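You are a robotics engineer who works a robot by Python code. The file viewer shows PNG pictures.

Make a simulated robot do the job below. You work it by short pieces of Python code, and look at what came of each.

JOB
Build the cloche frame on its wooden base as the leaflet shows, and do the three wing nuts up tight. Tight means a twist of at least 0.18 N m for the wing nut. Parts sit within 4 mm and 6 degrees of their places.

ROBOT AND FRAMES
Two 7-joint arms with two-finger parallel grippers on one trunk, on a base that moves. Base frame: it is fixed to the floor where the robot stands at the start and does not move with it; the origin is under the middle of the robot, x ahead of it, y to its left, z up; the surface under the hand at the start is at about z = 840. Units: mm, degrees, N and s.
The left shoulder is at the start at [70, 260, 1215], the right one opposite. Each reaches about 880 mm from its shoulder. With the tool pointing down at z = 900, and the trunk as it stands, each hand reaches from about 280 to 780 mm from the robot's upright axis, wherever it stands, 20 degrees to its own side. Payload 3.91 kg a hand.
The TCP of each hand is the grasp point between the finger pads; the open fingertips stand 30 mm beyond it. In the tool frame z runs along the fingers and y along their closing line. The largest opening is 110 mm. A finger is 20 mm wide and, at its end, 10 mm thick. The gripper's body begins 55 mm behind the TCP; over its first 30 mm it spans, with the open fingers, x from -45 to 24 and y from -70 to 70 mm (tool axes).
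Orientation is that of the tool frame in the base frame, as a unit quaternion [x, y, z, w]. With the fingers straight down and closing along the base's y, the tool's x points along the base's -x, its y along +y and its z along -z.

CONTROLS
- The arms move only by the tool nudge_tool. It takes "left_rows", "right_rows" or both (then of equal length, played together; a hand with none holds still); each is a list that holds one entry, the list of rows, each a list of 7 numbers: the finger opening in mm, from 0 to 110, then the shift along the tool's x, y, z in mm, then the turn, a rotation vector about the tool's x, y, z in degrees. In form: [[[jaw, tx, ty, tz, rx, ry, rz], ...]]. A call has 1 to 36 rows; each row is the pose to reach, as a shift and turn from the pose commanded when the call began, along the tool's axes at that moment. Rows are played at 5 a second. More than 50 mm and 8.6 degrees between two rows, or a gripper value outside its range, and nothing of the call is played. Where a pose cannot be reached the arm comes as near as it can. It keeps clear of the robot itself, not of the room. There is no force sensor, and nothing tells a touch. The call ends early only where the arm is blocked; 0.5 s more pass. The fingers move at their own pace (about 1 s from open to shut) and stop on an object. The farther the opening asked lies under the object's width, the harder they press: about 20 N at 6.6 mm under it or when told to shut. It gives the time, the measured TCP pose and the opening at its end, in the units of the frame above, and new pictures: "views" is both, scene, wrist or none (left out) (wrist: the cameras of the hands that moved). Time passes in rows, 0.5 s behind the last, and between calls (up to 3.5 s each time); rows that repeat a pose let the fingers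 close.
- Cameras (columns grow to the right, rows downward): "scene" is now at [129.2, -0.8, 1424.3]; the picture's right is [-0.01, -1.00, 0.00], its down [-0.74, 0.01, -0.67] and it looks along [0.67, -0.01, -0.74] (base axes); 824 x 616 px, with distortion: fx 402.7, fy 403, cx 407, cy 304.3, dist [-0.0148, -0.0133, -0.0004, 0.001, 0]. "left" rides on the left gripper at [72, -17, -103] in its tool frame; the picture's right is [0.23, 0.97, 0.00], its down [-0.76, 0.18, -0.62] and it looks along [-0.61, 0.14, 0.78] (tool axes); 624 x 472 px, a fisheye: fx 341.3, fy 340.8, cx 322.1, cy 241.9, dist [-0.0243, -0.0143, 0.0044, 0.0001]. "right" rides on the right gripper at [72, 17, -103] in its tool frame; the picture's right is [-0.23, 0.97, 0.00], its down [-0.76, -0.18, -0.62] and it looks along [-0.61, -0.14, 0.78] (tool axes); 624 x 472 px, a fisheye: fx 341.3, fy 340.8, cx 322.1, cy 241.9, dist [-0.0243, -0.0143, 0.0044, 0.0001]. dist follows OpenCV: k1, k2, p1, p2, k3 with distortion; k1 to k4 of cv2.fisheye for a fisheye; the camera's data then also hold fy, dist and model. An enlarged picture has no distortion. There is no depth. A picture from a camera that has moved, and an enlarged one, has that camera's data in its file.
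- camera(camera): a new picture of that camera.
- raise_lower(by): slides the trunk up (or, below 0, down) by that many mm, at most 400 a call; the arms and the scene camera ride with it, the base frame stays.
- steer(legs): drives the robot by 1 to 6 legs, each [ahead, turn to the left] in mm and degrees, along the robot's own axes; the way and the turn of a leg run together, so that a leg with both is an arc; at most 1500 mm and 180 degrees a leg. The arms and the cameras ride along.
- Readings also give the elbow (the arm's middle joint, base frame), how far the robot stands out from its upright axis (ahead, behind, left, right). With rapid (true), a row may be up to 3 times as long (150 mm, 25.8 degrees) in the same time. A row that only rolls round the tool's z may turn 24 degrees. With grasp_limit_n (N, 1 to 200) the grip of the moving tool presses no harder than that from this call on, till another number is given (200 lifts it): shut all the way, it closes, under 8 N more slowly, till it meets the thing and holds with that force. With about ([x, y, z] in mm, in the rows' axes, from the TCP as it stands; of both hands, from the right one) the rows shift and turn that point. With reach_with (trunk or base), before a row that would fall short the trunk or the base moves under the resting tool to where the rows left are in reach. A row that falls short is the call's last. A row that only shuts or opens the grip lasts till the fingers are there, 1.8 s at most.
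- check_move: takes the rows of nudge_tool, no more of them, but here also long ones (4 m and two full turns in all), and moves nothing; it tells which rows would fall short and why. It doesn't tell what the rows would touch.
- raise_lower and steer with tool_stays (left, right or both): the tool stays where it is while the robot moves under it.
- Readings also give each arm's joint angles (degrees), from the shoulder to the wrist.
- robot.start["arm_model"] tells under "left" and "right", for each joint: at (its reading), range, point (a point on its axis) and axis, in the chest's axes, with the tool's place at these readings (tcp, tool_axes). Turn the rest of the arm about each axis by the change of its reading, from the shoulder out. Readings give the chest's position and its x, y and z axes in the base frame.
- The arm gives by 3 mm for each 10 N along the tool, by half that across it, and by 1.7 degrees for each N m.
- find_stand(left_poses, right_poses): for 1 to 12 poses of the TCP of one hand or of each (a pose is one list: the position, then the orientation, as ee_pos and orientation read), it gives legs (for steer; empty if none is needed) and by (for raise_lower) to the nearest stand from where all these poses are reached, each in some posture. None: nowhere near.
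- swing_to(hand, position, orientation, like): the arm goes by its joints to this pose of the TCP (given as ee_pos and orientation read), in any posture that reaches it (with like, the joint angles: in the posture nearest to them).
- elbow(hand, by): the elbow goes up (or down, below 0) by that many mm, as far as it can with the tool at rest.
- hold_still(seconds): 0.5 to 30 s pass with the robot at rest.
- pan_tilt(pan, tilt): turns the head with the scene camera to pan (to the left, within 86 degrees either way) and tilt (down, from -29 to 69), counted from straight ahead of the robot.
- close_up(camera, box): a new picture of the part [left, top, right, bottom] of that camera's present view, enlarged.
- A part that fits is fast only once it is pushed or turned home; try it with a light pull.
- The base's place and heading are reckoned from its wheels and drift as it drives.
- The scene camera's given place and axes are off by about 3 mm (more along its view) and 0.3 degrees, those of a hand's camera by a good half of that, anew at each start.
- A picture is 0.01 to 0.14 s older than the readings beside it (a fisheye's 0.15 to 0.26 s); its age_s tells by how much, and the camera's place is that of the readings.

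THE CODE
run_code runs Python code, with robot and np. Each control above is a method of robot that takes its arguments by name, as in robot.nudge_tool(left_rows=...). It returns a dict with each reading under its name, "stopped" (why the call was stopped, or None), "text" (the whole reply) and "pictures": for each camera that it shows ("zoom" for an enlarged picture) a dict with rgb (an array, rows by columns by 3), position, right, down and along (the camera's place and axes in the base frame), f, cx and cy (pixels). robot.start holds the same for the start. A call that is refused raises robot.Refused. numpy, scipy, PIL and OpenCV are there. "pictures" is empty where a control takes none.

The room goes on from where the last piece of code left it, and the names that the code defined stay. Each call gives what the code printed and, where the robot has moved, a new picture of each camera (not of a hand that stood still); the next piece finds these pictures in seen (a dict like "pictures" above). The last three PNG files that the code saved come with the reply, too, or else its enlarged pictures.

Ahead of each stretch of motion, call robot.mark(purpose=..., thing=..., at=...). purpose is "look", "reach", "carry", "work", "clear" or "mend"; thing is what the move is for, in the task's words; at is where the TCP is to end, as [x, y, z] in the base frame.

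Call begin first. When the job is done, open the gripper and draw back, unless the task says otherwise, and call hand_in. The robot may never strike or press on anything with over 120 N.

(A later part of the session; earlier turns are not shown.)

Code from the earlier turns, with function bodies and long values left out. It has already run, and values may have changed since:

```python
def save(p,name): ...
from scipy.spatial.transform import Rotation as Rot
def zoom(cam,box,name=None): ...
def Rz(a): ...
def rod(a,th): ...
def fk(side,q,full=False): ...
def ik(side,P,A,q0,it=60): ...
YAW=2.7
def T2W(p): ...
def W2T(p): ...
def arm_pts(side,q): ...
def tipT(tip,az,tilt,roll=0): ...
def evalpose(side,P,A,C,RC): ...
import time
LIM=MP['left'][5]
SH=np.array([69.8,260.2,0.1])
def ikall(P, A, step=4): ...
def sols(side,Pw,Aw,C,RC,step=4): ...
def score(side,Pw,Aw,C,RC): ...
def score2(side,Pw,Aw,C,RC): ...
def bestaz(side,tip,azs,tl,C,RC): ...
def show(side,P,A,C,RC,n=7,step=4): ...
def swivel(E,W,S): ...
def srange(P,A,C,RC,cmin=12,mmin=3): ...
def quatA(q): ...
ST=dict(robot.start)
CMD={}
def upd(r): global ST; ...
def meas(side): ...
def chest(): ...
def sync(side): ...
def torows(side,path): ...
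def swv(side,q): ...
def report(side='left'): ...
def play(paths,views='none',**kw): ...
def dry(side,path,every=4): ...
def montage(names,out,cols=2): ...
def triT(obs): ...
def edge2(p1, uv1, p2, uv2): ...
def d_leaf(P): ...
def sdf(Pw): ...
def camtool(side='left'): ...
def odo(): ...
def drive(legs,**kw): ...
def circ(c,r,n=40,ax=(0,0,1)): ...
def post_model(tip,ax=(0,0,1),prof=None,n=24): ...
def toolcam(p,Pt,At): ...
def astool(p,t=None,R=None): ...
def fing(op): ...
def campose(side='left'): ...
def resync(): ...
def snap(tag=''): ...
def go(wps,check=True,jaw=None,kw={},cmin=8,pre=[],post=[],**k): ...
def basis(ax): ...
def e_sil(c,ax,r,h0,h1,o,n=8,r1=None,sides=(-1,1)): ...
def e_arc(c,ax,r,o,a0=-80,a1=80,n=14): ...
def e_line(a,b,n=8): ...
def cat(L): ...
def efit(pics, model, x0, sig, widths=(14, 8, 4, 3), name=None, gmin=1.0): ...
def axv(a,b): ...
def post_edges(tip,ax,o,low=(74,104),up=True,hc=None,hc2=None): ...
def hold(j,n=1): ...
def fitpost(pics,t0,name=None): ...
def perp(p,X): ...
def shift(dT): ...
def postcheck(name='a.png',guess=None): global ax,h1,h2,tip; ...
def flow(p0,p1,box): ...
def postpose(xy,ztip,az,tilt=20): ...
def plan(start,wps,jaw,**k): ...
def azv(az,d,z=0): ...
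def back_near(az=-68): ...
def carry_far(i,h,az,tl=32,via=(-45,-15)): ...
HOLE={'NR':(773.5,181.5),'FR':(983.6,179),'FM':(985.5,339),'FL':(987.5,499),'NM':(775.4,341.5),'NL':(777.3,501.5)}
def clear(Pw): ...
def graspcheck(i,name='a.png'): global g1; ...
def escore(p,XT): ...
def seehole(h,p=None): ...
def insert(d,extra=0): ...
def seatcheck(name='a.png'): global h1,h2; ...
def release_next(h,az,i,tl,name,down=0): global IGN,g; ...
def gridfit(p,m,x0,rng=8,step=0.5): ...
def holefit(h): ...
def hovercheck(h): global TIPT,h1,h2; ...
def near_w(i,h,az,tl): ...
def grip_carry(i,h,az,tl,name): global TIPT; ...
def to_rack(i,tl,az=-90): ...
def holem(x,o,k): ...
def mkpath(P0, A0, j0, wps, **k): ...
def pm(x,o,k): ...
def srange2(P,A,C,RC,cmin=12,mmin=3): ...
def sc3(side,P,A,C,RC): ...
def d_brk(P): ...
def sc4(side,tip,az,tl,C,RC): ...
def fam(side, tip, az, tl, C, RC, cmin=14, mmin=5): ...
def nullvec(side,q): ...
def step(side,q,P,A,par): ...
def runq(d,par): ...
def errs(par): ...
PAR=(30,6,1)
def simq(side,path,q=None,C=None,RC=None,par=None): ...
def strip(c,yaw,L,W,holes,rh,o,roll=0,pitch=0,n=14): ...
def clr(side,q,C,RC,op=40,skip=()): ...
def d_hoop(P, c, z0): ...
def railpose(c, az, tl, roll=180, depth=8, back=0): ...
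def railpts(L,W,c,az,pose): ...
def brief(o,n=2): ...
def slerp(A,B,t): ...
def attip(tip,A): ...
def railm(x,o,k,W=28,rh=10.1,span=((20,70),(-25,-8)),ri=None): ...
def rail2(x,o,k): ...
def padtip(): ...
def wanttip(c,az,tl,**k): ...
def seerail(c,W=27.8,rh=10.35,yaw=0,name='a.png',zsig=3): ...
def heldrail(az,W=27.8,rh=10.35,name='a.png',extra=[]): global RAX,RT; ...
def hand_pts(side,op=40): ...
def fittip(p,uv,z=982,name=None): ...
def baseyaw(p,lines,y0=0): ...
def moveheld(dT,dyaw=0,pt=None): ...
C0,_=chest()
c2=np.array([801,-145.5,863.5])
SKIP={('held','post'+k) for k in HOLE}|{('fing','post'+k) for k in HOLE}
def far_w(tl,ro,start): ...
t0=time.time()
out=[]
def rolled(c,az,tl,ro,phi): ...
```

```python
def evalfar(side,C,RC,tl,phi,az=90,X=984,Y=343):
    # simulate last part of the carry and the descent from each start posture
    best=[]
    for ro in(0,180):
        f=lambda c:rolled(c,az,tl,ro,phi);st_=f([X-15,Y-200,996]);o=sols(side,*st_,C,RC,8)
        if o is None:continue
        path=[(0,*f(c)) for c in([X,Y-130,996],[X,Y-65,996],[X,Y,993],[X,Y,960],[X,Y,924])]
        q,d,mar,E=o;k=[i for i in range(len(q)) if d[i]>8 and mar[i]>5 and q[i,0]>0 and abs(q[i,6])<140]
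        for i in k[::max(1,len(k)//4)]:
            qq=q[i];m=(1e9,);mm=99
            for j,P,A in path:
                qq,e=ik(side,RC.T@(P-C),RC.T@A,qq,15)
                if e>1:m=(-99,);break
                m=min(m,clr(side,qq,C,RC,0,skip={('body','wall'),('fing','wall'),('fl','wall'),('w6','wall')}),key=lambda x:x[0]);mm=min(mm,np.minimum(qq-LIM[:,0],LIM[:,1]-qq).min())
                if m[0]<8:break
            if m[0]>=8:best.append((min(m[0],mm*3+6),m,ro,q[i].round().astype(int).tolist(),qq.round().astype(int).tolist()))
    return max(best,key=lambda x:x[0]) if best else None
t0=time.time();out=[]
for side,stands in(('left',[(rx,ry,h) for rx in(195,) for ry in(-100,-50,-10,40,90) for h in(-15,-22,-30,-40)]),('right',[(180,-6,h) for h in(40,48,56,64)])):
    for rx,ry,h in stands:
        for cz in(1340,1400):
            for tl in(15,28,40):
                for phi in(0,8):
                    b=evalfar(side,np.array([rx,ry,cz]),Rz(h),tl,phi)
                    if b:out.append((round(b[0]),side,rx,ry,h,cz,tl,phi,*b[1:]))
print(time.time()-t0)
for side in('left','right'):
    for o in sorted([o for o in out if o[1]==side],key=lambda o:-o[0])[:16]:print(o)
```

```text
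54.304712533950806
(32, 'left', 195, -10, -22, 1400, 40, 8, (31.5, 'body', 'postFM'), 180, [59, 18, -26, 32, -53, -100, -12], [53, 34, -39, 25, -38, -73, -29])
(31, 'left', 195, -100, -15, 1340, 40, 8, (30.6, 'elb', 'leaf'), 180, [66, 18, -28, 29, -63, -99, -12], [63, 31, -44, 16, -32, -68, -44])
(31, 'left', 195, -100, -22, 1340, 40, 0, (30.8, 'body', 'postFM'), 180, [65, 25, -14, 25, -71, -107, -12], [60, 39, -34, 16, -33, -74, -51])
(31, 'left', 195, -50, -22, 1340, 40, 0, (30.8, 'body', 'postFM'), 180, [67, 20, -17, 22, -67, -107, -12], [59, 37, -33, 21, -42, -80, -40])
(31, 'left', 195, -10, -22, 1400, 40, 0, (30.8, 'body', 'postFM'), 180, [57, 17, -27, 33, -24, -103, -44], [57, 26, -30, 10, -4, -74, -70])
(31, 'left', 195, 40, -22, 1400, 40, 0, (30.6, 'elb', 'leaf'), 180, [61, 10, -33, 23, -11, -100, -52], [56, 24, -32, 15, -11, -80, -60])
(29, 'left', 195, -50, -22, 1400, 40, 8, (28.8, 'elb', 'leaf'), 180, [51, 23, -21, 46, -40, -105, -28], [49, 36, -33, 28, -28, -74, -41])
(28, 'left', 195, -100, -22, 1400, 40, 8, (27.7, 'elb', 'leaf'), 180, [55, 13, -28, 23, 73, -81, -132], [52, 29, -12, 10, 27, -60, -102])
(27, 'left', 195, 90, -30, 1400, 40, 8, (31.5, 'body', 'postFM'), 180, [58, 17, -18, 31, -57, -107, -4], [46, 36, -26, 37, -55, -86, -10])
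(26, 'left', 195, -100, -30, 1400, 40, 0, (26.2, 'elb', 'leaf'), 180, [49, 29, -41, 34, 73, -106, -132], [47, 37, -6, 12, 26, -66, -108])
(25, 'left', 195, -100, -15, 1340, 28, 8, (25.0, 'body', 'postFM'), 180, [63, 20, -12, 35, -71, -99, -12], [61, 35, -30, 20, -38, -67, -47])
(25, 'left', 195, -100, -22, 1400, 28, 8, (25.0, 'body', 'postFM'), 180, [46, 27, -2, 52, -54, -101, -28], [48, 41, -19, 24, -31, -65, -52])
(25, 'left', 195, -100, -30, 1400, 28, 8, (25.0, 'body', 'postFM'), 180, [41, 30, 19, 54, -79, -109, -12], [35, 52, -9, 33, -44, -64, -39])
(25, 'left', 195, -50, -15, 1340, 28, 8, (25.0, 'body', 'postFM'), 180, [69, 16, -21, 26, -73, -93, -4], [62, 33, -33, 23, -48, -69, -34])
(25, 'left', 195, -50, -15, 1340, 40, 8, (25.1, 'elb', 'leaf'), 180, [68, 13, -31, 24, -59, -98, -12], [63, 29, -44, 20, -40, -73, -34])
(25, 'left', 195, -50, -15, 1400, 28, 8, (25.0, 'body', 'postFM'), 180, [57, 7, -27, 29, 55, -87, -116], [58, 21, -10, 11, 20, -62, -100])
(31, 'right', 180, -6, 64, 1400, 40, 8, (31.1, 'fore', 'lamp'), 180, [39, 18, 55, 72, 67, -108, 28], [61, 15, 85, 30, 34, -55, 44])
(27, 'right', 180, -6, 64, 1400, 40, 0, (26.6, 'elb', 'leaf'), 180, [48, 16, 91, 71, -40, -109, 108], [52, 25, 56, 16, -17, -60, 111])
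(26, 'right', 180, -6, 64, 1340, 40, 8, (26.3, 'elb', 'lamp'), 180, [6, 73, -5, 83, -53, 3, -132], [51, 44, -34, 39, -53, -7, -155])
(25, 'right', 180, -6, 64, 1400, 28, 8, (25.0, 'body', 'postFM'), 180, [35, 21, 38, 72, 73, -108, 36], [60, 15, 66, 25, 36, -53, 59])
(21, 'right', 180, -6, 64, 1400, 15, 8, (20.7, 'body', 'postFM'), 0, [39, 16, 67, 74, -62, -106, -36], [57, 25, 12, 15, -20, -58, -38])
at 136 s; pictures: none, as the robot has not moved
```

```python
def far_w(tl,phi,start,v=0):
    f=lambda c,az,p=0:rolled(c,az,tl,180,p)
    mid=[[(*f([830,-100,990],20),0),(*f([900,-30,996],65,phi/2),0),(*f([965,70,996],90,phi),0)],
         [(*f([860,-110,990],15),0),(*f([930,0,996],55,phi/2),0),(*f([968,120,996],90,phi),0)]][v]
    return [(start[0]+[0,0,50],start[1],0,0.7)]+mid+[(*f([982,310,997],90,phi),0),(*f([984,343,992],90,phi),0),(*f([984,343,924],90,phi),0)]
SKIP|={('body','wall')};t0=time.time();out=[]
for tl,phi in((40,6),):
  st_=railpose(c2,0,tl,180);HELD=railpts(350,28,c2,0,st_)
  for v in(0,):
    pb=plan(st_,far_w(tl,phi,st_,v),0,v=40,w=7,blend=25)
    for h in(-18,-22,-26):
        for cz in(1370,1400):
            C=np.array([195,-10,cz]);RC=Rz(h);o=sols('left',*st_,C,RC,4)
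            q,d,mar,E=o;k=[i for i in range(len(q)) if d[i]>10 and mar[i]>3 and q[i,0]>0 and q[i,1]<80 and q[i,2]<60];k=sorted(k,key=lambda i:q[i,5])
            for i in k[::max(1,len(k)//7)]:
                os=simq('left',pb,q[i],C,RC);m=min((x[2] for x in os),key=lambda x:x[0]);er=max(x[1] for x in os)
                print(h,cz,q[i].round().astype(int).tolist(),'->',os[-1][0].round().astype(int).tolist(),m,'at',int(np.argmin([x[2][0] for x in os])),'/',len(os),'err %.0f'%er,'mar',round(min(np.minimum(x[0]-LIM[:,0],LIM[:,1]-x[0]).min() for x in os)))
print(time.time()-t0)
```

```text
-18 1370 [30, 2, -61, 72, 48, -73, -148] -> [53, 21, -25, 22, 34, -77, -102] (-1.3, 'elb', 'leaf') at 2 / 26 err 0 mar 0
-18 1370 [28, -1, -57, 71, 53, -70, -156] -> [53, 21, -25, 22, 34, -77, -102] (-2.6, 'elb', 'leaf') at 2 / 26 err 0 mar 0
-18 1370 [26, -4, -52, 70, 57, -66, -164] -> [53, 21, -25, 22, 34, -77, -102] (0.3, 'elb', 'leaf') at 6 / 26 err 0 mar 0
-18 1370 [25, -5, -49, 70, 58, -64, -168] -> [53, 21, -25, 22, 34, -77, -102] (0.3, 'elb', 'leaf') at 6 / 26 err 0 mar 0
-18 1370 [63, 5, -101, 69, -60, -60, -12] -> [75, 19, -147, 22, -65, 13, 42] (-3.4, 'fore', 'lamp') at 20 / 26 err 44 mar 0
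-18 1370 [67, 3, -109, 69, -60, -54, -4] -> [75, 19, -147, 22, -65, 13, 42] (-3.4, 'fore', 'lamp') at 20 / 26 err 44 mar 0
-18 1370 [71, 0, -119, 69, -60, -48, 4] -> [75, 19, -147, 22, -65, 13, 42] (-3.4, 'fore', 'lamp') at 20 / 26 err 44 mar 0
-18 1370 [73, -2, -124, 69, -59, -44, 8] -> [75, 19, -147, 22, -65, 13, 42] (-3.4, 'fore', 'lamp') at 20 / 26 err 44 mar 0
-18 1370 [77, -6, -134, 70, -57, -38, 16] -> [75, 19, -147, 22, -65, 13, 42] (-3.4, 'fore', 'lamp') at 20 / 26 err 44 mar 0
-18 1370 [80, -11, -144, 71, -53, -32, 24] -> [75, 19, -147, 22, -65, 13, 42] (-3.4, 'fore', 'lamp') at 20 / 26 err 44 mar 0
-18 1400 [32, 5, -66, 70, 29, -72, -124] -> [55, 21, -29, 14, 13, -72, -81] (-2.1, 'elb', 'leaf') at 1 / 26 err 0 mar 6
-18 1400 [30, 3, -62, 68, 38, -70, -136] -> [55, 21, -29, 14, 13, -72, -81] (-2.8, 'elb', 'leaf') at 4 / 26 err 0 mar 5
-18 1400 [54, 8, -91, 67, -43, -67, -36] -> [57, 24, -37, 14, -13, -72, -55] (-2.0, 'elb', 'leaf') at 6 / 26 err 0 mar 4
-18 1400 [26, -2, -54, 66, 47, -64, -152] -> [55, 21, -29, 14, 13, -72, -81] (-1.3, 'elb', 'leaf') at 4 / 26 err 0 mar 5
-18 1400 [59, 5, -99, 65, -49, -62, -24] -> [57, 24, -37, 13, -13, -72, -55] (-1.6, 'elb', 'leaf') at 6 / 26 err 0 mar 3
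-18 1400 [23, -7, -45, 65, 52, -58, -164] -> [55, 21, -29, 14, 13, -72, -81] (4.2, 'elb', 'leaf') at 6 / 26 err 0 mar 4
-18 1400 [64, 2, -109, 64, -53, -55, -12] -> [73, 19, -147, 22, -62, 13, 44] (-3.9, 'fore', 'lamp') at 19 / 26 err 53 mar 0
-18 1400 [68, -2, -121, 64, -54, -47, 0] -> [73, 19, -147, 22, -62, 13, 44] (-3.9, 'fore', 'lamp') at 19 / 26 err 53 mar 0
-18 1400 [73, -7, -135, 64, -53, -38, 12] -> [73, 19, -147, 22, -62, 13, 44] (-3.9, 'fore', 'lamp') at 19 / 26 err 53 mar 0
-22 1370 [28, 4, -58, 75, 57, -73, -156] -> [43, 33, -23, 43, 3, -90, -72] (-3.0, 'elb', 'leaf') at 9 / 26 err 3 mar 0
-22 1370 [26, 1, -53, 74, 61, -69, -164] -> [43, 33, -23, 43, 3, -90, -72] (-3.0, 'elb', 'leaf') at 9 / 26 err 3 mar 0
-22 1370 [25, -1, -50, 74, 62, -67, -168] -> [43, 33, -23, 43, 3, -90, -72] (-3.0, 'elb', 'leaf') at 9 / 26 err 3 mar 0
-22 1370 [62, 10, -98, 73, -64, -62, -8] -> [76, 25, -147, 27, -64, 12, 44] (-3.6, 'fore', 'lamp') at 21 / 26 err 31 mar 0
-22 1370 [66, 8, -107, 73, -64, -57, 0] -> [76, 25, -147, 27, -64, 12, 44] (-3.6, 'fore', 'lamp') at 21 / 26 err 31 mar 0
-22 1370 [71, 5, -117, 74, -63, -50, 8] -> [76, 25, -147, 27, -64, 12, 44] (-3.6, 'fore', 'lamp') at 21 / 26 err 31 mar 0
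-22 1370 [73, 3, -122, 74, -62, -47, 12] -> [76, 25, -147, 27, -64, 12, 44] (-3.6, 'fore', 'lamp') at 21 / 26 err 31 mar 0
-22 1370 [75, 1, -127, 74, -61, -44, 16] -> [76, 25, -147, 27, -64, 12, 44] (-3.6, 'fore', 'lamp') at 21 / 26 err 31 mar 0
-22 1370 [79, -4, -138, 75, -57, -37, 24] -> [76, 25, -147, 27, -64, 12, 44] (-3.6, 'fore', 'lamp') at 21 / 26 err 31 mar 0
-22 1400 [28, 7, -62, 72, 41, -72, -136] -> [49, 23, -20, 21, 35, -73, -102] (-0.1, 'elb', 'leaf') at 2 / 26 err 0 mar 1
-22 1400 [53, 12, -88, 71, -47, -69, -32] -> [52, 33, -34, 25, -31, -76, -39] (-2.8, 'elb', 'leaf') at 5 / 26 err 0 mar 1
-22 1400 [25, 2, -54, 70, 50, -67, -152] -> [49, 23, -20, 21, 35, -73, -102] (-2.7, 'elb', 'leaf') at 3 / 26 err 0 mar 0
-22 1400 [58, 10, -96, 70, -52, -64, -20] -> [52, 33, -34, 25, -31, -76, -39] (-2.8, 'elb', 'leaf') at 5 / 26 err 0 mar 1
-22 1400 [22, -3, -45, 69, 55, -61, -164] -> [49, 23, -20, 21, 35, -73, -102] (0.1, 'elb', 'leaf') at 4 / 26 err 0 mar 0
-22 1400 [63, 7, -107, 69, -56, -58, -8] -> [73, 24, -147, 25, -61, 12, 46] (-5.9, 'fore', 'lamp') at 19 / 26 err 38 mar 0
-22 1400 [68, 3, -120, 69, -57, -50, 4] -> [73, 24, -147, 25, -61, 12, 46] (-5.9, 'fore', 'lamp') at 19 / 26 err 38 mar 0
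-22 1400 [17, -18, -17, 69, 55, -42, 168] -> [69, 17, 120, 21, 35, 46, 145] (-10.3, 'fore', 'shelf') at 20 / 26 err 31 mar 0
-22 1400 [77, -7, -144, 70, -52, -35, 24] -> [73, 24, -147, 25, -61, 12, 46] (-5.9, 'fore', 'lamp') at 19 / 26 err 38 mar 0
-26 1370 [25, 5, -54, 78, 65, -72, -164] -> [36, 37, -16, 50, 0, -92, -71] (-3.0, 'up', 'leaf') at 24 / 26 err 15 mar 0
-26 1370 [56, 16, -86, 78, -66, -70, -12] -> [36, 37, -16, 50, 0, -92, -71] (-3.0, 'up', 'leaf') at 24 / 26 err 15 mar 0
-26 1370 [60, 15, -95, 77, -68, -65, -4] -> [70, 27, -147, 14, -66, 17, 38] (-10.5, 'fore', 'shelf') at 20 / 26 err 25 mar 0
-26 1370 [65, 13, -104, 77, -68, -59, 4] -> [70, 27, -147, 14, -66, 17, 38] (-10.5, 'fore', 'shelf') at 20 / 26 err 25 mar 0
-26 1370 [18, -10, -27, 78, 67, -53, 168] -> [71, 14, 105, 39, 45, 29, 150] (-5.7, 'fore', 'lamp') at 17 / 26 err 39 mar 0
-26 1370 [17, -13, -22, 78, 65, -50, 164] -> [71, 14, 105, 39, 45, 29, 150] (-5.7, 'fore', 'lamp') at 17 / 26 err 39 mar 0
-26 1370 [16, -16, -16, 79, 63, -46, 160] -> [71, 14, 105, 39, 45, 29, 150] (-5.7, 'fore', 'lamp') at 17 / 26 err 39 mar 0
-26 1370 [16, -20, -11, 79, 61, -43, 156] -> [71, 14, 105, 39, 45, 29, 150] (-5.7, 'fore', 'lamp') at 17 / 26 err 39 mar 0
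-26 1370 [80, 0, -138, 80, -59, -39, 28] -> [70, 27, -147, 14, -66, 17, 38] (-10.5, 'fore', 'shelf') at 20 / 26 err 25 mar 0
-26 1400 [51, 17, -86, 75, -50, -71, -28] -> [39, 37, -19, 42, -14, -86, -56] (-3.0, 'elb', 'leaf') at 22 / 26 err 0 mar 0
-26 1400 [24, 6, -54, 74, 54, -69, -152] -> [38, 33, -19, 40, 23, -84, -90] (-2.1, 'elb', 'leaf') at 22 / 26 err 0 mar 0
-26 1400 [56, 15, -94, 74, -56, -67, -16] -> [39, 37, -19, 42, -14, -86, -56] (-3.0, 'elb', 'leaf') at 22 / 26 err 0 mar 0
-26 1400 [21, 1, -45, 73, 58, -63, -164] -> [38, 33, -19, 40, 23, -84, -90] (-2.1, 'elb', 'leaf') at 22 / 26 err 0 mar 0
-26 1400 [62, 12, -105, 73, -59, -60, -4] -> [73, 30, -147, 28, -61, 12, 47] (-10.8, 'fore', 'shelf') at 22 / 26 err 24 mar 0
-26 1400 [68, 8, -118, 73, -60, -52, 8] -> [73, 30, -147, 28, -61, 12, 47] (-10.8, 'fore', 'shelf') at 22 / 26 err 24 mar 0
-26 1400 [15, -15, -16, 74, 57, -44, 168] -> [68, 17, 111, 31, 41, 35, 151] (-8.1, 'fore', 'shelf') at 16 / 26 err 24 mar 0
-26 1400 [76, 0, -138, 74, -55, -40, 24] -> [73, 30, -147, 28, -61, 12, 47] (-10.8, 'fore', 'shelf') at 22 / 26 err 24 mar 0
24.362572193145752
at 136 s; pictures: none, as the robot has not moved
```

```python
def intervals(P,A,C,RC,cmin=14,mmin=3):
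    o=sols('left',P,A,C,RC,2)
    if o is None:return 'unreach'
    q,d,mar,E=o;sw=swivel(E,np.tile(P-190*A[:,2],(len(E),1)),RC@SH+C);sw=np.where(sw>120,sw-360,sw);k=np.nonzero((q[:,0]>0)&(q[:,1]<88))[0];k=k[np.argsort(sw[k])];out=[];run=[]
    for i in list(k)+[None]:
        if i is not None and d[i]>cmin and mar[i]>mmin and(not run or np.abs(q[i]-q[run[-1]]).max()<25):run.append(i)
        else:
            if run:out.append('%d..%d(%d)'%(sw[run[0]],sw[run[-1]],d[run].max()))
            run=[i] if i is not None and d[i]>cmin and mar[i]>mmin else []
    return ' '.join(out)+' q4=%d'%np.median(q[:,3])
for h,cz in((-20,1400),(-22,1425)):
    C=np.array([195,-10,cz]);RC=Rz(h);print(h,cz)
    for c,az,ph in[(c2,0,0),([850,-130,920],5,0),([870,-110,940],20,0),([900,-90,940],40,0),([930,-70,950],55,2),([955,-50,960],70,4),([970,-30,975],80,6),([975,-10,996],90,6),([980,100,996],90,6),([984,220,996],90,6),([984,343,992],90,6),([984,343,924],90,6)]:
        print('  ',list(c),az,intervals(*rolled(c,az,40,180,ph),C,RC))
```

```text
-20 1400
   [np.float64(801.0), np.float64(-145.5), np.float64(863.5)] 0 -86..-56(80) -2..59(88) q4=69
   [850, -130, 920] 5 -114..-105(79) -77..-63(49) -13..62(75) q4=70
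   [870, -110, 940] 20 -82..-57(73) -24..65(83) q4=61
   [900, -90, 940] 40 -237..-237(90) -143..87(149) q4=43
   [930, -70, 950] 55 -82..-10(110) q4=28
   [955, -50, 960] 70 unreach
   [970, -30, 975] 80 unreach
   [975, -10, 996] 90 unreach
   [980, 100, 996] 90 -229..-227(15) -88..-38(46) q4=20
   [984, 220, 996] 90 -91..0(42) q4=39
   [984, 343, 992] 90 -113..0(37) q4=42
   [984, 343, 924] 90 -237..-224(36) -82..-5(38) 118..118(36) q4=26
-22 1425
   [np.float64(801.0), np.float64(-145.5), np.float64(863.5)] 0 -91..-49(89) -7..57(88) q4=66
   [850, -130, 920] 5 -116..-111(70) -82..-59(67) -19..60(74) q4=68
   [870, -110, 940] 20 -89..-54(90) -28..65(82) q4=61
   [900, -90, 940] 40 -156..80(151) q4=43
   [930, -70, 950] 55 -237..-234(69) -84..-2(123) 94..117(67) q4=27
   [955, -50, 960] 70 unreach
   [970, -30, 975] 80 unreach
   [975, -10, 996] 90 unreach
   [980, 100, 996] 90 -77..-23(39) q4=18
   [984, 220, 996] 90 -94..-13(46) q4=39
   [984, 343, 992] 90 -140..-7(41) q4=41
   [984, 343, 924] 90 -230..-224(36) -87..-2(45) 113..113(38) q4=20
at 136 s; pictures: none, as the robot has not moved
```

```python
def far_w1(tl,phi,start):
    f=lambda c,az,p=0:rolled(c,az,tl,180,p)
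    return [(start[0]+[0,0,30],start[1],0,0.7),(*f([855,-112,925],18),0),(*f([887,-90,945],40),0)]
def far_w2(tl,phi):
    f=lambda c,az,p=0:rolled(c,az,tl,180,p)
    return [(*f([915,-40,975],58,phi/3),0),(*f([950,30,998],78,phi),0),(*f([978,150,998],90,phi),0),(*f([984,310,997],90,phi),0),(*f([984,343,992],90,phi),0)]
st_=railpose(c2,0,40,180);HELD=railpts(350,28,c2,0,st_);C=np.array([195,-10,1410]);RC=Rz(-20)
p1=plan(st_,far_w1(40,6,st_),0,v=33,w=6.2,blend=20);p2=plan(p1[-1][1:],far_w2(40,6),0,v=33,w=6.2,blend=25);p3=plan(p2[-1][1:],[(*rolled([984,343,924],90,40,180,6),0)],0)
def postures(P,A,C,RC,sws):
    q,d,mar,E=sols('left',P,A,C,RC,2);sw=swivel(E,np.tile(P-190*A[:,2],(len(E),1)),RC@SH+C);ok=(q[:,0]>0)&(q[:,1]<88)
    return [(q[i],sw[i],E[i]) for i in [np.argmin(np.where(ok,np.abs(sw-s),999)) for s in sws]]
SKIP={('fing','post'+k) for k in HOLE}|{('body','wall')}
for q,s,E in postures(*st_,C,RC,[-5,5,20,35]):
    print('start',q.round(),round(s),E.round());o=simq('left',p1+p2,q,C,RC);print('   sw',[round(swv('left',x[0])) for x in o[::3]]);brief(o,3)
for q,s,E in postures(*p1[-1][1:],C,RC,[-20,-40,-60]):
    print('mid',q.round(),round(s),E.round())
    for par in(PAR,(20,0,1)):
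        o=simq('left',p2,q,C,RC,par);H=HELD;HELD=None;o+=simq('left',p3,o[-1][0],C,RC,par);HELD=H;print('   sw',[round(swv('left',x[0])) for x in o[::3]]);brief(o,2)
```

```text
start [ 52.  10. -90.  68. -40. -68. -38.] -5 [ 643.  141. 1180.]
   sw [-6, -16, -24, -25, -27, -24, -18, -17, -17, -12]
    10elb/leaf 1elb/leaf 21held/wall 21held/wall 27held/wall 6held/postFR 13held/postFR 10held/postFR 10held/postFR 5held/postFR
    end [ 57.  34. -33.  31. -48. -83. -27.] sw-12 maxerr 0.0 min margin 19 min (1.8, 'elb', 'leaf')
start [ 57.   8. -97.  66. -47. -63. -26.] 5 [ 653.  124. 1199.]
   sw [4, -4, -8, -5, -3, 7, 9, 1, -5, -3]
    40elb/leaf 33elb/leaf 21held/wall 21held/wall 27held/wall 6held/postFR 13held/postFR 10held/postFM 10held/postFR 5held/postFR
    end [ 59.  33. -36.  28. -51. -80. -23.] sw-3 maxerr 0.0 min margin 15 min (5.0, 'held', 'postFR')
start [  62.    5. -109.   65.  -52.  -56.  -12.] 19 [ 661.   98. 1225.]
   sw [18, 14, 18, 35, 63, 77, 53, 25, 8, 6]
    75body/hoop0 45held/wall 21held/wall 21held/wall 27held/wall 6held/postFR 5fore/lamp 5fore/lamp 9fore/lamp 5held/postFR
    end [ 61.  33. -40.  25. -54. -77. -20.] sw6 maxerr 0.0 min margin 3 min (5.0, 'held', 'postFR')
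start [  68.   -0. -123.   64.  -53.  -47.    2.] 35 [ 664.   67. 1253.]
   sw [34, 32, 39, 67, 103, 79, 54, 26, 8, 6]
    70elb/shelf 45held/wall 21held/wall 21held/wall 27held/wall 6held/postFR 5fore/lamp 5fore/lamp 9fore/lamp 5held/postFR
    end [ 61.  33. -40.  25. -54. -77. -20.] sw6 maxerr 0.0 min margin 3 min (5.0, 'held', 'postFR')
mid [ 56.   1. -55.  41. -56. -86. -26.] -20 [ 647.   85. 1210.]
   sw [-20, -20, -12, -8, -13, -11, -7, 15]
    22held/wall 27held/wall 31held/postFR 12held/postFR 13held/postFR 11held/postFR 10held/postFR 10held/postFR 6held/postFR 30w6/wall 30w6/wall
    end [ 56.  27. -38.  14. -19. -71. -49.] sw15 maxerr 0.0 min margin 12 min (5.0, 'held', 'postFR')
   sw [-20, -20, -13, -5, -7, -6, -1, 53]
    22held/wall 27held/wall 31held/postFR 12held/postFR 13held/postFR 11held/postFR 10held/postFR 10held/postFM 6held/postFR 28fore/lamp 30w6/wall
    end [ 58.  26. -40.  10. -20. -69. -48.] sw53 maxerr 0.0 min margin 8 min (5.0, 'held', 'postFR')
mid [ 48.   4. -52.  54. -23. -94. -58.] -40 [ 628.  113. 1171.]
   sw [-40, -43, -45, -45, -45, -42, -39, -30]
    22held/wall 27held/wall 31held/postFR 12held/postFR 13held/postFR 11held/postFR 10held/postFR 10held/postFM 6held/postFR 24elb/leaf 31elb/leaf
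    end [ 52.  27. -32.  22. -10. -76. -58.] sw-30 maxerr 0.0 min margin 13 min (5.0, 'held', 'postFR')
   sw [-40, -44, -45, -46, -45, -42, -40, -31]
    22held/wall 27held/wall 31held/postFR 12held/postFR 13held/postFR 11held/postFR 10held/postFR 10held/postFM 6held/postFR 23elb/leaf 30elb/leaf
    end [ 52.  27. -32.  22.  -9. -76. -59.] sw-31 maxerr 0.0 min margin 13 min (5.0, 'held', 'postFR')
mid [  46.   -2.  -60.   47.   46.  -90. -118.] -60 [ 601.   78. 1159.]
   sw [-60, -66, -83, -87, -75, -70, -74, -101]
    22held/wall 27held/wall 31held/postFR 12held/postFR 13held/postFR 11held/postFR 10held/postFM 10held/postFM 6held/postFR 18elb/leaf 35elb/leaf
    end [ 53.  22. -25.  14.  19. -71. -86.] sw-101 maxerr 0.0 min margin 12 min (5.0, 'held', 'postFR')
   sw [-60, -66, -84, -92, -80, -72, -76, -134]
    22held/wall 27held/wall 31held/postFR 12held/postFR 13held/postFR 11held/postFR 10held/postFM 10held/postFM 6held/postFR 20elb/leaf 36body/postFM
    end [ 54.  21. -25.  11.  20. -69. -87.] sw-134 maxerr 0.0 min margin 9 min (5.0, 'held', 'postFR')
at 136 s; pictures: none, as the robot has not moved
```

```python
import inspect
p=robot.camera(camera='scene')['pictures']['scene'];save(p,'s.png')
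pl=robot.camera(camera='left')['pictures']['left'];save(pl,'l.png')
pr=robot.camera(camera='right')['pictures']['right'];save(pr,'r.png')
```

```text
at 136 s; pictures: s.png, l.png, r.png
```

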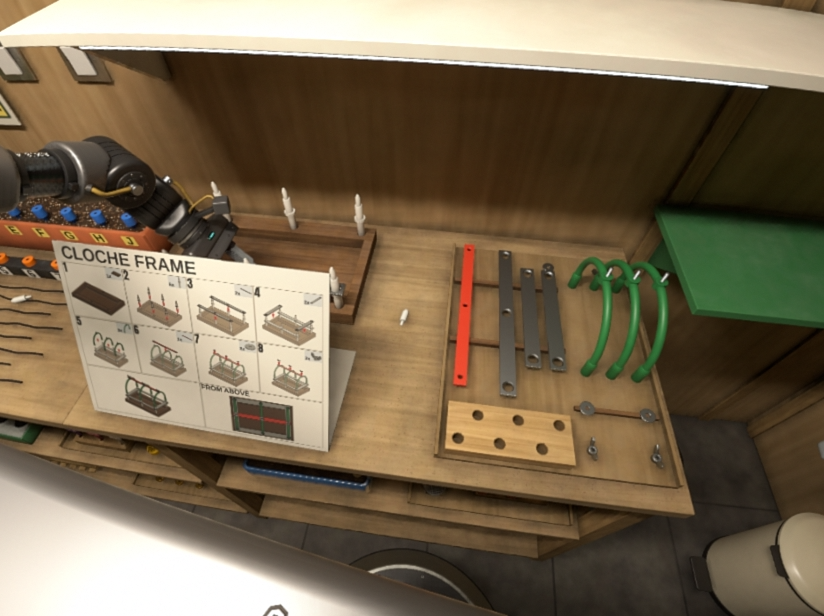

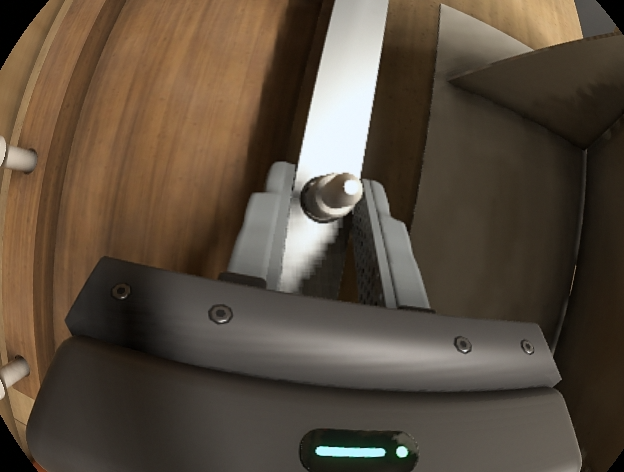

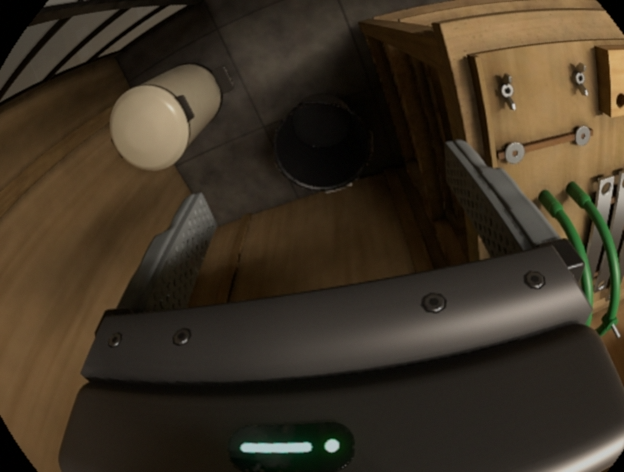

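```python
zoom('scene',[60,245,200,385],'a.png');zoom('scene',[190,265,335,410],'b.png');zoom('scene',[90,340,335,450],'c.png')
```

```text
at 136 s; pictures: a.png, b.png, c.png
```

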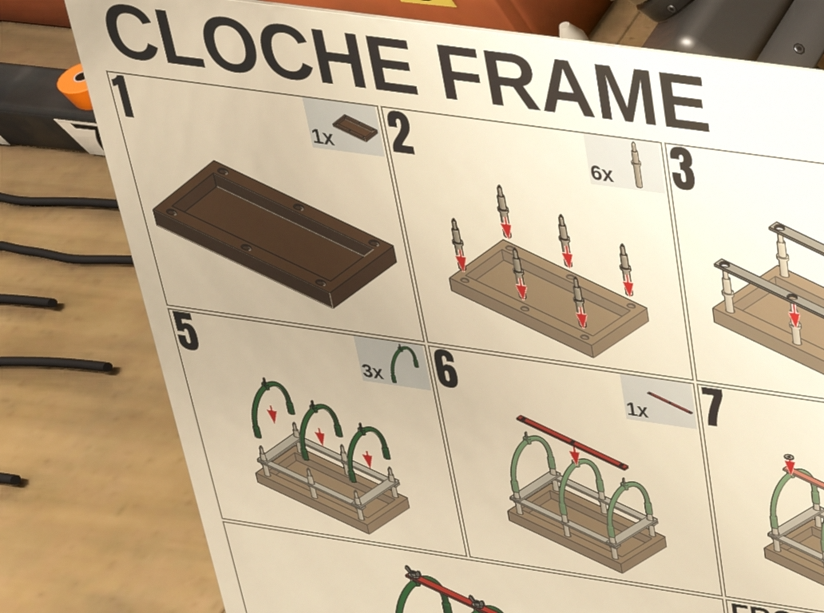

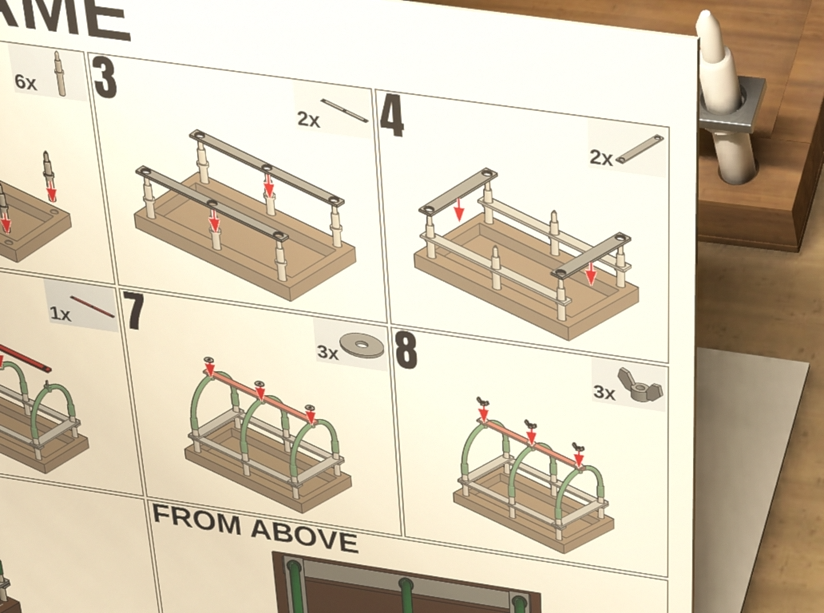

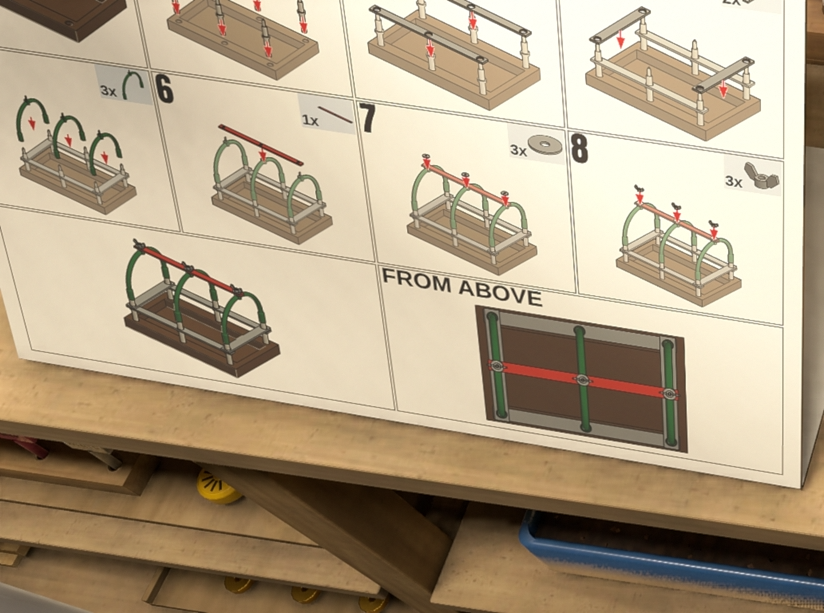

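```python
HELD=None
SKIP0=set(SKIP)
C,RC=chest();P0,A0=CMD['left'];tp=W2T(P0+30*A0[:,2]);print(tp)
def newstand(C,RC,legs):
    a,t=legs;h=np.degrees(np.arctan2(RC[1,0],RC[0,0]));d=Rz(h+t/2)@[a,0,0];return C+d,Rz(t)@RC
for azE,tE,zE,yE in[(15,40,925,20),(15,40,940,20),(0,40,930,40),(15,45,925,20)]:
    w=[(P0+[0,0,45],A0,36,.6),(P0+[0,0,80],A0,36),(*tipT([790,230,1003],-65,36,180),36),(*tipT([805,120,998],-25,38,180),36),(*tipT([812,yE,zE],azE,tE,180),36)]
    path=plan((P0,A0),w,36,v=40,w=7.5);o=simq('left',path);print(len(path));brief(o)
    q=o[-1][0];Pe,Ae=path[-1][1:]
    # trunk up, tool stays
    for dz in np.linspace(0,110,12)[1:]:
        q,e=step('left',q,RC.T@(Pe-C-[0,0,dz]),RC.T@Ae,PAR)
    C1=C+[0,0,110];print('  raised',q.round(),'sw%.0f'%swv('left',q),clr('left',q,C1,RC,36),(RC@fk('left',q,True)[2][3]+C1).round())
    for f in(.25,.5,.75,1):
        C2,RC2=newstand(C1,RC,[16*f,-15*f]);Pq,Aq=fk('left',q);Pw=RC2@Pq+C2;Aw=RC2@Aq
        print('  turn',f,clr('left',q,C2,RC2,36),W2T(Pw+30*Aw[:,2]).round())
```

```text
[771.42 338.29 920.38]
19
    33body/postNM 49w5/lamp 40w5/shelf 38body/leaf 34body/leaf 21w6/leaf 9w6/leaf 12w6/leaf 76w6/leaf 88elb/shelf
    end [  88.    2. -116.   87.  -78.  -38.   23.] sw38 maxerr 0.0 min margin 6 min (3.2, 'w6', 'leaf')
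  raised [  77.   -0. -124.   73.  -62.  -43.   13.] sw40 (100.5, 'elb', 'shelf') [ 631.  188. 1308.]
  turn 0.25 (88.1, 'elb', 'shelf') [817. -22. 925.]
  turn 0.5 (77.0, 'elb', 'shelf') [819. -64. 925.]
  turn 0.75 (66.8, 'elb', 'shelf') [ 818. -107.  925.]
  turn 1 (59.0, 'elb', 'shelf') [ 815. -149.  925.]
19
    33body/postNM 49w5/lamp 40w5/shelf 38body/leaf 34body/leaf 21w6/leaf 11w6/leaf 12w6/leaf 75w6/leaf 88elb/shelf
    end [  90.    2. -117.   89.  -78.  -37.   24.] sw39 maxerr 0.0 min margin 5 min (5.0, 'w6', 'leaf')
  raised [  79.   -1. -125.   76.  -64.  -41.   16.] sw42 (100.6, 'elb', 'shelf') [ 635.  186. 1322.]
  turn 0.25 (86.0, 'elb', 'shelf') [817. -22. 940.]
  turn 0.5 (73.6, 'elb', 'shelf') [819. -64. 940.]
  turn 0.75 (63.7, 'elb', 'shelf') [ 818. -107.  940.]
  turn 1 (56.2, 'elb', 'shelf') [ 815. -149.  940.]
17
    33body/postNM 49w5/lamp 40w5/shelf 38body/leaf 34body/leaf 21w6/leaf 6w6/leaf 23w6/leaf 54w6/leaf
    end [  87.   15. -113.   98.  -68.  -46.    1.] sw31 maxerr 0.0 min margin 16 min (4.9, 'w6', 'leaf')
  raised [  77.   12. -121.   86.  -47.  -50.  -13.] sw32 (56.1, 'w6', 'leaf') [ 636.  272. 1309.]
  turn 0.25 (68.8, 'elb', 'shelf') [818.  -2. 930.]
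  turn 0.5 (53.2, 'elb', 'shelf') [822. -45. 930.]
  turn 0.75 (40.4, 'elb', 'shelf') [822. -87. 930.]
  turn 1 (29.7, 'elb', 'shelf') [ 820. -130.  930.]
19
    33body/postNM 49w5/lamp 40w5/shelf 38body/leaf 34body/leaf 21w6/leaf 7w6/leaf 13w6/leaf 75fore/leaf 79elb/leaf
    end [  87.    0. -118.   88.  -81.  -44.   28.] sw39 maxerr 0.0 min margin 3 min (0.8, 'w6', 'leaf')
  raised [  75.   -2. -125.   73.  -64.  -49.   16.] sw40 (101.0, 'fore', 'leaf') [ 627.  179. 1297.]
  turn 0.25 (91.7, 'elb', 'shelf') [817. -22. 925.]
  turn 0.5 (81.8, 'elb', 'shelf') [819. -65. 925.]
  turn 0.75 (74.3, 'elb', 'shelf') [ 818. -107.  925.]
  turn 1 (67.3, 'elb', 'shelf') [ 815. -149.  925.]
at 136 s; pictures: none, as the robot has not moved
```

```python
def simstand(q,C,RC,dz,legs,stay=True):
    Pq,Aq=fk('left',q);Pw=RC@Pq+C;Aw=RC@Aq;m=(1e9,)
    if stay:
        for d in np.linspace(0,dz,12)[1:]:
            q,e=step('left',q,RC.T@(Pw-C-[0,0,d]),RC.T@Aw,PAR);m=min(m,clr('left',q,C+[0,0,d],RC,36),key=lambda x:x[0])
    C1=C+[0,0,dz]
    for f in(0,.25,.5,.75,1):
        C2,RC2=newstand(C1,RC,[legs[0]*f,legs[1]*f]);m=min(m,clr('left',q,C2,RC2,36),key=lambda x:x[0])
    Pq,Aq=fk('left',q);return q,C2,RC2,(RC2@Pq+C2,RC2@Aq),m
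HELD=None
for mid in[[(*tipT([790,200,1003],-75,36,180),36),(*tipT([815,90,998],-50,36,180),36),(*tipT([815,25,950],-5,38,180),36),(*tipT([812,18,930],15,40,180),36)],
           [(*tipT([800,200,1003],-72,34,180),36),(*tipT([830,100,1000],-42,32,180),36),(*tipT([812,18,935],15,38,180),36)],
           [(*tipT([810,210,1003],-72,33,180),36),(*tipT([850,110,1000],-40,30,180),36),(*tipT([812,18,935],15,38,180),36)]]:
    HELD=None
    w=[(P0+[0,0,45],A0,36,.6),(P0+[0,0,80],A0,36)]+mid
    path=plan((P0,A0),w,36,v=40,w=7.5);o=simq('left',path);print(len(path));brief(o)
    q,C2,RC2,pose,m=simstand(o[-1][0],C,RC,110,[16,-15]);print('  stand',m,W2T(pose[0]+30*pose[1][:,2]),C2)
    pk=railpose(c2,0,40);o=simq('left',plan(pose,[(*pk,32.5)],32.5),q,C2,RC2);brief(o)
    HELD=railpts(350,28,c2,0,pk)
    pa=plan(pk,far_w1(40,6,pk),0);o=simq('left',pa,o[-1][0],C2,RC2);brief(o)
    print('  ',intervals(*pa[-1][1:],C2,RC2))
```

```text
21
    33body/postNM 51w5/lamp 32w5/shelf 38w5/shelf 46w5/shelf 45w6/leaf 21w6/leaf 18w6/leaf 57w6/leaf 81elb/shelf 86elb/shelf
    end [  87.    3. -114.   87.  -80.  -39.   22.] sw35 maxerr 0.0 min margin 4 min (11.5, 'w6', 'leaf')
  stand (58.5, 'elb', 'shelf') [ 814.39 -151.1   930.01] [ 195.03  -10.   1409.6 ]
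    61elb/shelf 74elb/shelf
    end [  69.   -1. -125.   64.  -53.  -45.    4.] sw38 maxerr 0.0 min margin 22 min (61.7, 'elb', 'shelf')
    72elb/shelf 61elb/shelf 31held/wall 21held/wall 21held/wall
    end [  70.  -11. -108.   21.  -73.  -34.   10.] sw72 maxerr 0.0 min margin 10 min (20.8, 'held', 'wall')
   -132..93(141) q4=42
20
    33body/postNM 49w5/lamp 30w5/shelf 32w5/shelf 34w5/shelf 33w5/shelf 39w6/leaf 26w6/leaf 62w6/leaf 84elb/shelf
    end [  89.    3. -115.   88.  -78.  -36.   21.] sw37 maxerr 0.0 min margin 6 min (26.0, 'w6', 'leaf')
  stand (55.2, 'elb', 'shelf') [ 814.39 -151.11  935.01] [ 195.03  -10.   1409.6 ]
    57elb/shelf 70elb/shelf 72body/table
    end [  69.   -1. -125.   64.  -53.  -45.    4.] sw38 maxerr 0.0 min margin 21 min (57.0, 'elb', 'shelf')
    72elb/shelf 61elb/shelf 31held/wall 21held/wall 21held/wall
    end [  70.  -11. -108.   21.  -73.  -34.   10.] sw72 maxerr 0.0 min margin 10 min (20.8, 'held', 'wall')
   -132..93(141) q4=42
20
    33body/postNM 49w5/lamp 27w5/shelf 23w5/shelf 21w5/shelf 16w5/shelf 35w5/shelf 34w6/leaf 62w6/leaf 84elb/shelf
    end [  89.    3. -114.   88.  -79.  -36.   21.] sw36 maxerr 0.0 min margin 5 min (16.4, 'w5', 'shelf')
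  stand (55.2, 'elb', 'shelf') [ 814.38 -151.11  935.01] [ 195.03  -10.   1409.6 ]
    57elb/shelf 70elb/shelf 72body/table
    end [  69.   -1. -125.   64.  -53.  -45.    4.] sw38 maxerr 0.0 min margin 22 min (57.0, 'elb', 'shelf')
    72elb/shelf 61elb/shelf 31held/wall 21held/wall 21held/wall
    end [  70.  -11. -108.   21.  -73.  -34.   10.] sw72 maxerr 0.0 min margin 10 min (20.8, 'held', 'wall')
   -132..93(141) q4=42
at 136 s; pictures: none, as the robot has not moved
```

```python
pk=railpose(c2,0,40);HELD=railpts(350,28,c2,0,pk)
seatp=rolled([984,343,924],90,40,180,6)
for hd in(-20,-23,-26):
  for cz in(1370,1390,1410,1428):
    Cc=np.array([194,-10,cz]);Rc=Rz(hd);s=plan(pk,far_w1(40,6,pk),0)[-1][1:]
    res=[]
    for q,sw,E in postures(*s,Cc,Rc,[-20,-35,-50,-65]):
        q,_=ik('left',Rc.T@(s[0]-Cc),Rc.T@s[1],q)
        pth=plan(s,far_w2(40,6),0)+plan(far_w2(40,6)[-1][:2],[(*seatp,0)],0,v=15)
        o=simq('left',pth,q,Cc,Rc);arm=[x[2] for x in o]
        HH=HELD;HELD=None;m=min((clr('left',x[0],Cc,Rc,0) for x in o),key=lambda x:x[0]);HELD=HH
        res.append('sw%d Ez%d:%d%s/%s e%.1f q4=%d mar%d'%(sw,E[2],m[0],m[1][:3],m[2][:4],max(x[1] for x in o),min(x[0][3] for x in o),min(np.minimum(x[0]-LIM[:,0],LIM[:,1]-x[0]).min() for x in o)))
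    print(hd,cz,' | '.join(res))
HELD=None
```

```text
-20 1370 sw-18 Ez1190:25elb/shel e0.0 q4=20 mar10 | sw-35 Ez1160:27elb/leaf e0.0 q4=26 mar8 | sw-49 Ez1130:4elb/leaf e0.0 q4=25 mar8 | sw-65 Ez1137:3elb/leaf e0.0 q4=21 mar15
-20 1390 sw-19 Ez1200:24for/lamp e0.0 q4=19 mar17 | sw-34 Ez1171:30w6/wall e0.0 q4=23 mar11 | sw-49 Ez1142:0elb/leaf e0.0 q4=23 mar11 | sw-65 Ez1147:13elb/leaf e0.0 q4=19 mar17
-20 1410 sw-19 Ez1211:22for/lamp e0.0 q4=14 mar12 | sw-35 Ez1182:30w6/wall e0.0 q4=16 mar14 | sw-50 Ez1158:12elb/leaf e0.0 q4=15 mar13 | sw-65 Ez1160:20elb/leaf e0.0 q4=14 mar12
-20 1428 sw-19 Ez1221:21for/lamp e5.2 q4=12 mar10 | sw-35 Ez1195:31w6/wall e5.2 q4=12 mar10 | sw-49 Ez1174:28elb/leaf e5.2 q4=12 mar10 | sw-64 Ez1174:32elb/leaf e5.2 q4=12 mar10
-23 1370 sw-21 Ez1184:18elb/shel e0.0 q4=21 mar0 | sw-34 Ez1160:23elb/leaf e0.0 q4=31 mar4 | sw-50 Ez1132:-2elb/leaf e0.0 q4=29 mar4 | sw-66 Ez1136:-2elb/leaf e0.0 q4=23 mar2
-23 1390 sw-20 Ez1195:19elb/shel e0.0 q4=23 mar10 | sw-34 Ez1167:30w6/wall e0.0 q4=27 mar8 | sw-49 Ez1139:6elb/leaf e0.0 q4=26 mar8 | sw-64 Ez1143:5elb/leaf e0.0 q4=24 mar12
-23 1410 sw-19 Ez1206:19elb/shel e0.0 q4=19 mar17 | sw-35 Ez1177:30w6/wall e0.0 q4=24 mar11 | sw-50 Ez1151:6elb/leaf e0.0 q4=22 mar11 | sw-65 Ez1154:17elb/leaf e0.0 q4=19 mar17
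-23 1428 sw-19 Ez1216:15for/lamp e0.0 q4=14 mar12 | sw-35 Ez1187:30w6/wall e0.0 q4=18 mar13 | sw-49 Ez1165:18elb/leaf e0.0 q4=16 mar14 | sw-64 Ez1166:27elb/leaf e0.0 q4=14 mar12
-26 1370 sw-41 Ez1148:-2elb/leaf e0.0 q4=45 mar0 | sw-41 Ez1148:-2elb/leaf e0.0 q4=45 mar0 | sw-49 Ez1138:-2elb/leaf e1.1 q4=27 mar0 | sw-49 Ez1138:-2elb/leaf e1.1 q4=27 mar0
-26 1390 sw-22 Ez1189:17elb/shel e0.0 q4=25 mar0 | sw-34 Ez1166:30elb/leaf e0.0 q4=33 mar3 | sw-49 Ez1140:1elb/leaf e0.0 q4=30 mar3 | sw-65 Ez1142:0elb/leaf e0.0 q4=24 mar0
-26 1410 sw-20 Ez1202:13elb/shel e0.0 q4=24 mar9 | sw-35 Ez1173:30w6/wall e0.0 q4=28 mar7 | sw-49 Ez1148:9elb/leaf e0.0 q4=26 mar8 | sw-65 Ez1150:11elb/leaf e0.0 q4=24 mar10
-26 1428 sw-19 Ez1212:14elb/shel e0.0 q4=19 mar17 | sw-35 Ez1182:30w6/wall e0.0 q4=25 mar10 | sw-49 Ez1159:12elb/leaf e0.0 q4=22 mar11 | sw-65 Ez1161:21elb/leaf e0.0 q4=19 mar17
at 136 s; pictures: none, as the robot has not moved
```

```python
HELD=None
w=[(P0+[0,0,45],A0,36,.6),(P0+[0,0,80],A0,36),(*tipT([800,200,1003],-72,34,180),36),(*tipT([832,105,1000],-42,32,180),36),(*tipT([813,42,935],17,39,180),36)]
path=plan((P0,A0),w,36,v=40,w=7.5);o=simq('left',path);brief(o)
q,C2,RC2,pose,m=simstand(o[-1][0],C,RC,105,[15,-17]);print('  stand',m,W2T(pose[0]+30*pose[1][:,2]),C2)
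assert min(x[2][0] for x in o)>18
robot.mark(purpose='clear',thing='near long rail',at=w[-1][0].round().tolist())
r=go(w,v=40,w=7.5,jaw=36,pre=hold(36),cmin=18)
```

```text
33body/postNM 51w5/lamp 30w5/shelf 32w5/shelf 33w5/shelf 32w5/shelf 45w5/shelf 22w6/leaf 31w6/leaf 70w6/leaf 84elb/shelf
    end [  89.    5. -116.   90.  -79.  -37.   24.] sw38 maxerr 0.0 min margin 5 min (18.8, 'w6', 'leaf')
  stand (47.5, 'elb', 'shelf') [ 816.34 -150.    935.01] [ 194.    -10.05 1404.6 ]
22 rows; sim end [  89.    5. -116.   90.  -79.  -37.   24.] sw38 min (18.8, 'w6', 'leaf') every row is in reach
t 140.9 left tipT [814.98  42.22 935.01] err [2.07 0.22 0.09] [-0.08, 0.2, 0.08] open 35.9 q [91.4, 4.1, -119.6, 90.0, -76.1, -34.6, 25.3] sw 42 clr (85.7, 'elb', 'shelf') cz 1300.1 stopped None
at 141 s; pictures: scene, left
```

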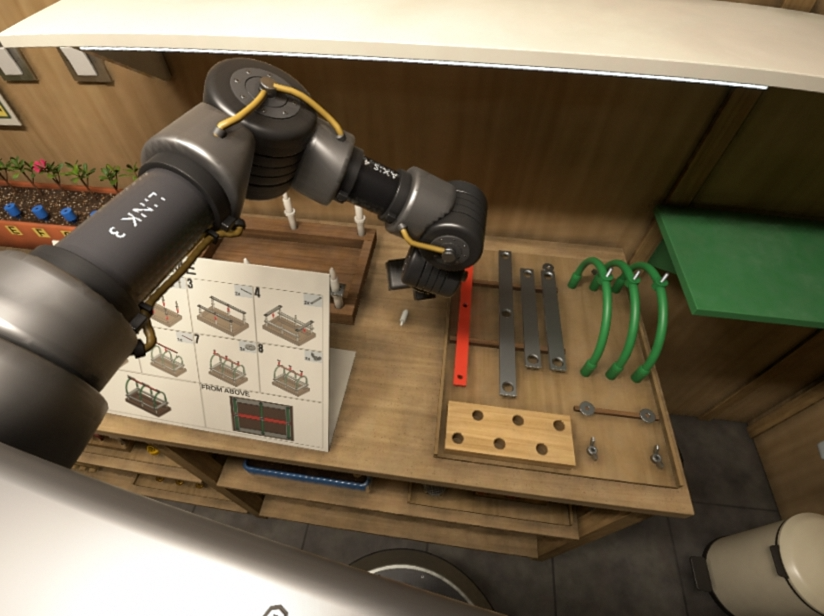

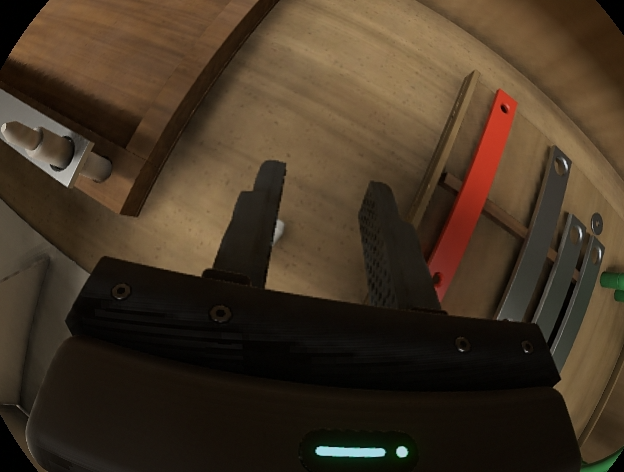

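```python
REFS=robot.camera(camera='scene')['pictures']['scene'];REFL=snap('pre-turn')
zref=[zoom('scene',b) for b in([270,175,380,245],[440,235,580,405],[300,255,370,330])]
robot.mark(purpose='reach',thing='far long rail',at=railpose(c2,0,40)[0].round().tolist())
r=upd(robot.raise_lower(by=105,tool_stays='left'));print(r['stopped']);report('left');report('right')
print(ST['chest position'],ST['robot x, y, heading'])
```

```text
cam-cmd [0.29 0.05 0.12] [0.05 0.22 0.09] cam-meas [-1.78 -0.17  0.03] [0.13 0.01 0.01]
None
t 143.2 left tipT [814.07  42.1  933.72] err [ 1.16  0.06 -1.21] [0.07, 0.23, 0.01] open 35.9 q [80.5, 1.1, -126.6, 77.2, -63.0, -39.3, 17.1] sw 44 clr (92.2, 'w6', 'leaf') cz 1404.7 stopped None
t 143.2 right tipT [ 509.86 -550.83 1127.1 ] err [  2.31  -1.63 107.1 ] [0.0, 0.11, -0.13] open 110.1 q [128.5, 69.2, -138.0, 116.7, -74.2, 6.4, 132.9] sw 30 clr (234.0, 'w6', 'shelf') cz 1404.7 stopped None
[177.9, -6.7, 1404.7] [177.1, -5.6, -5.0]
at 143 s; pictures: scene, right, 357_zoom.png, 358_zoom.png, 359_zoom.png
```

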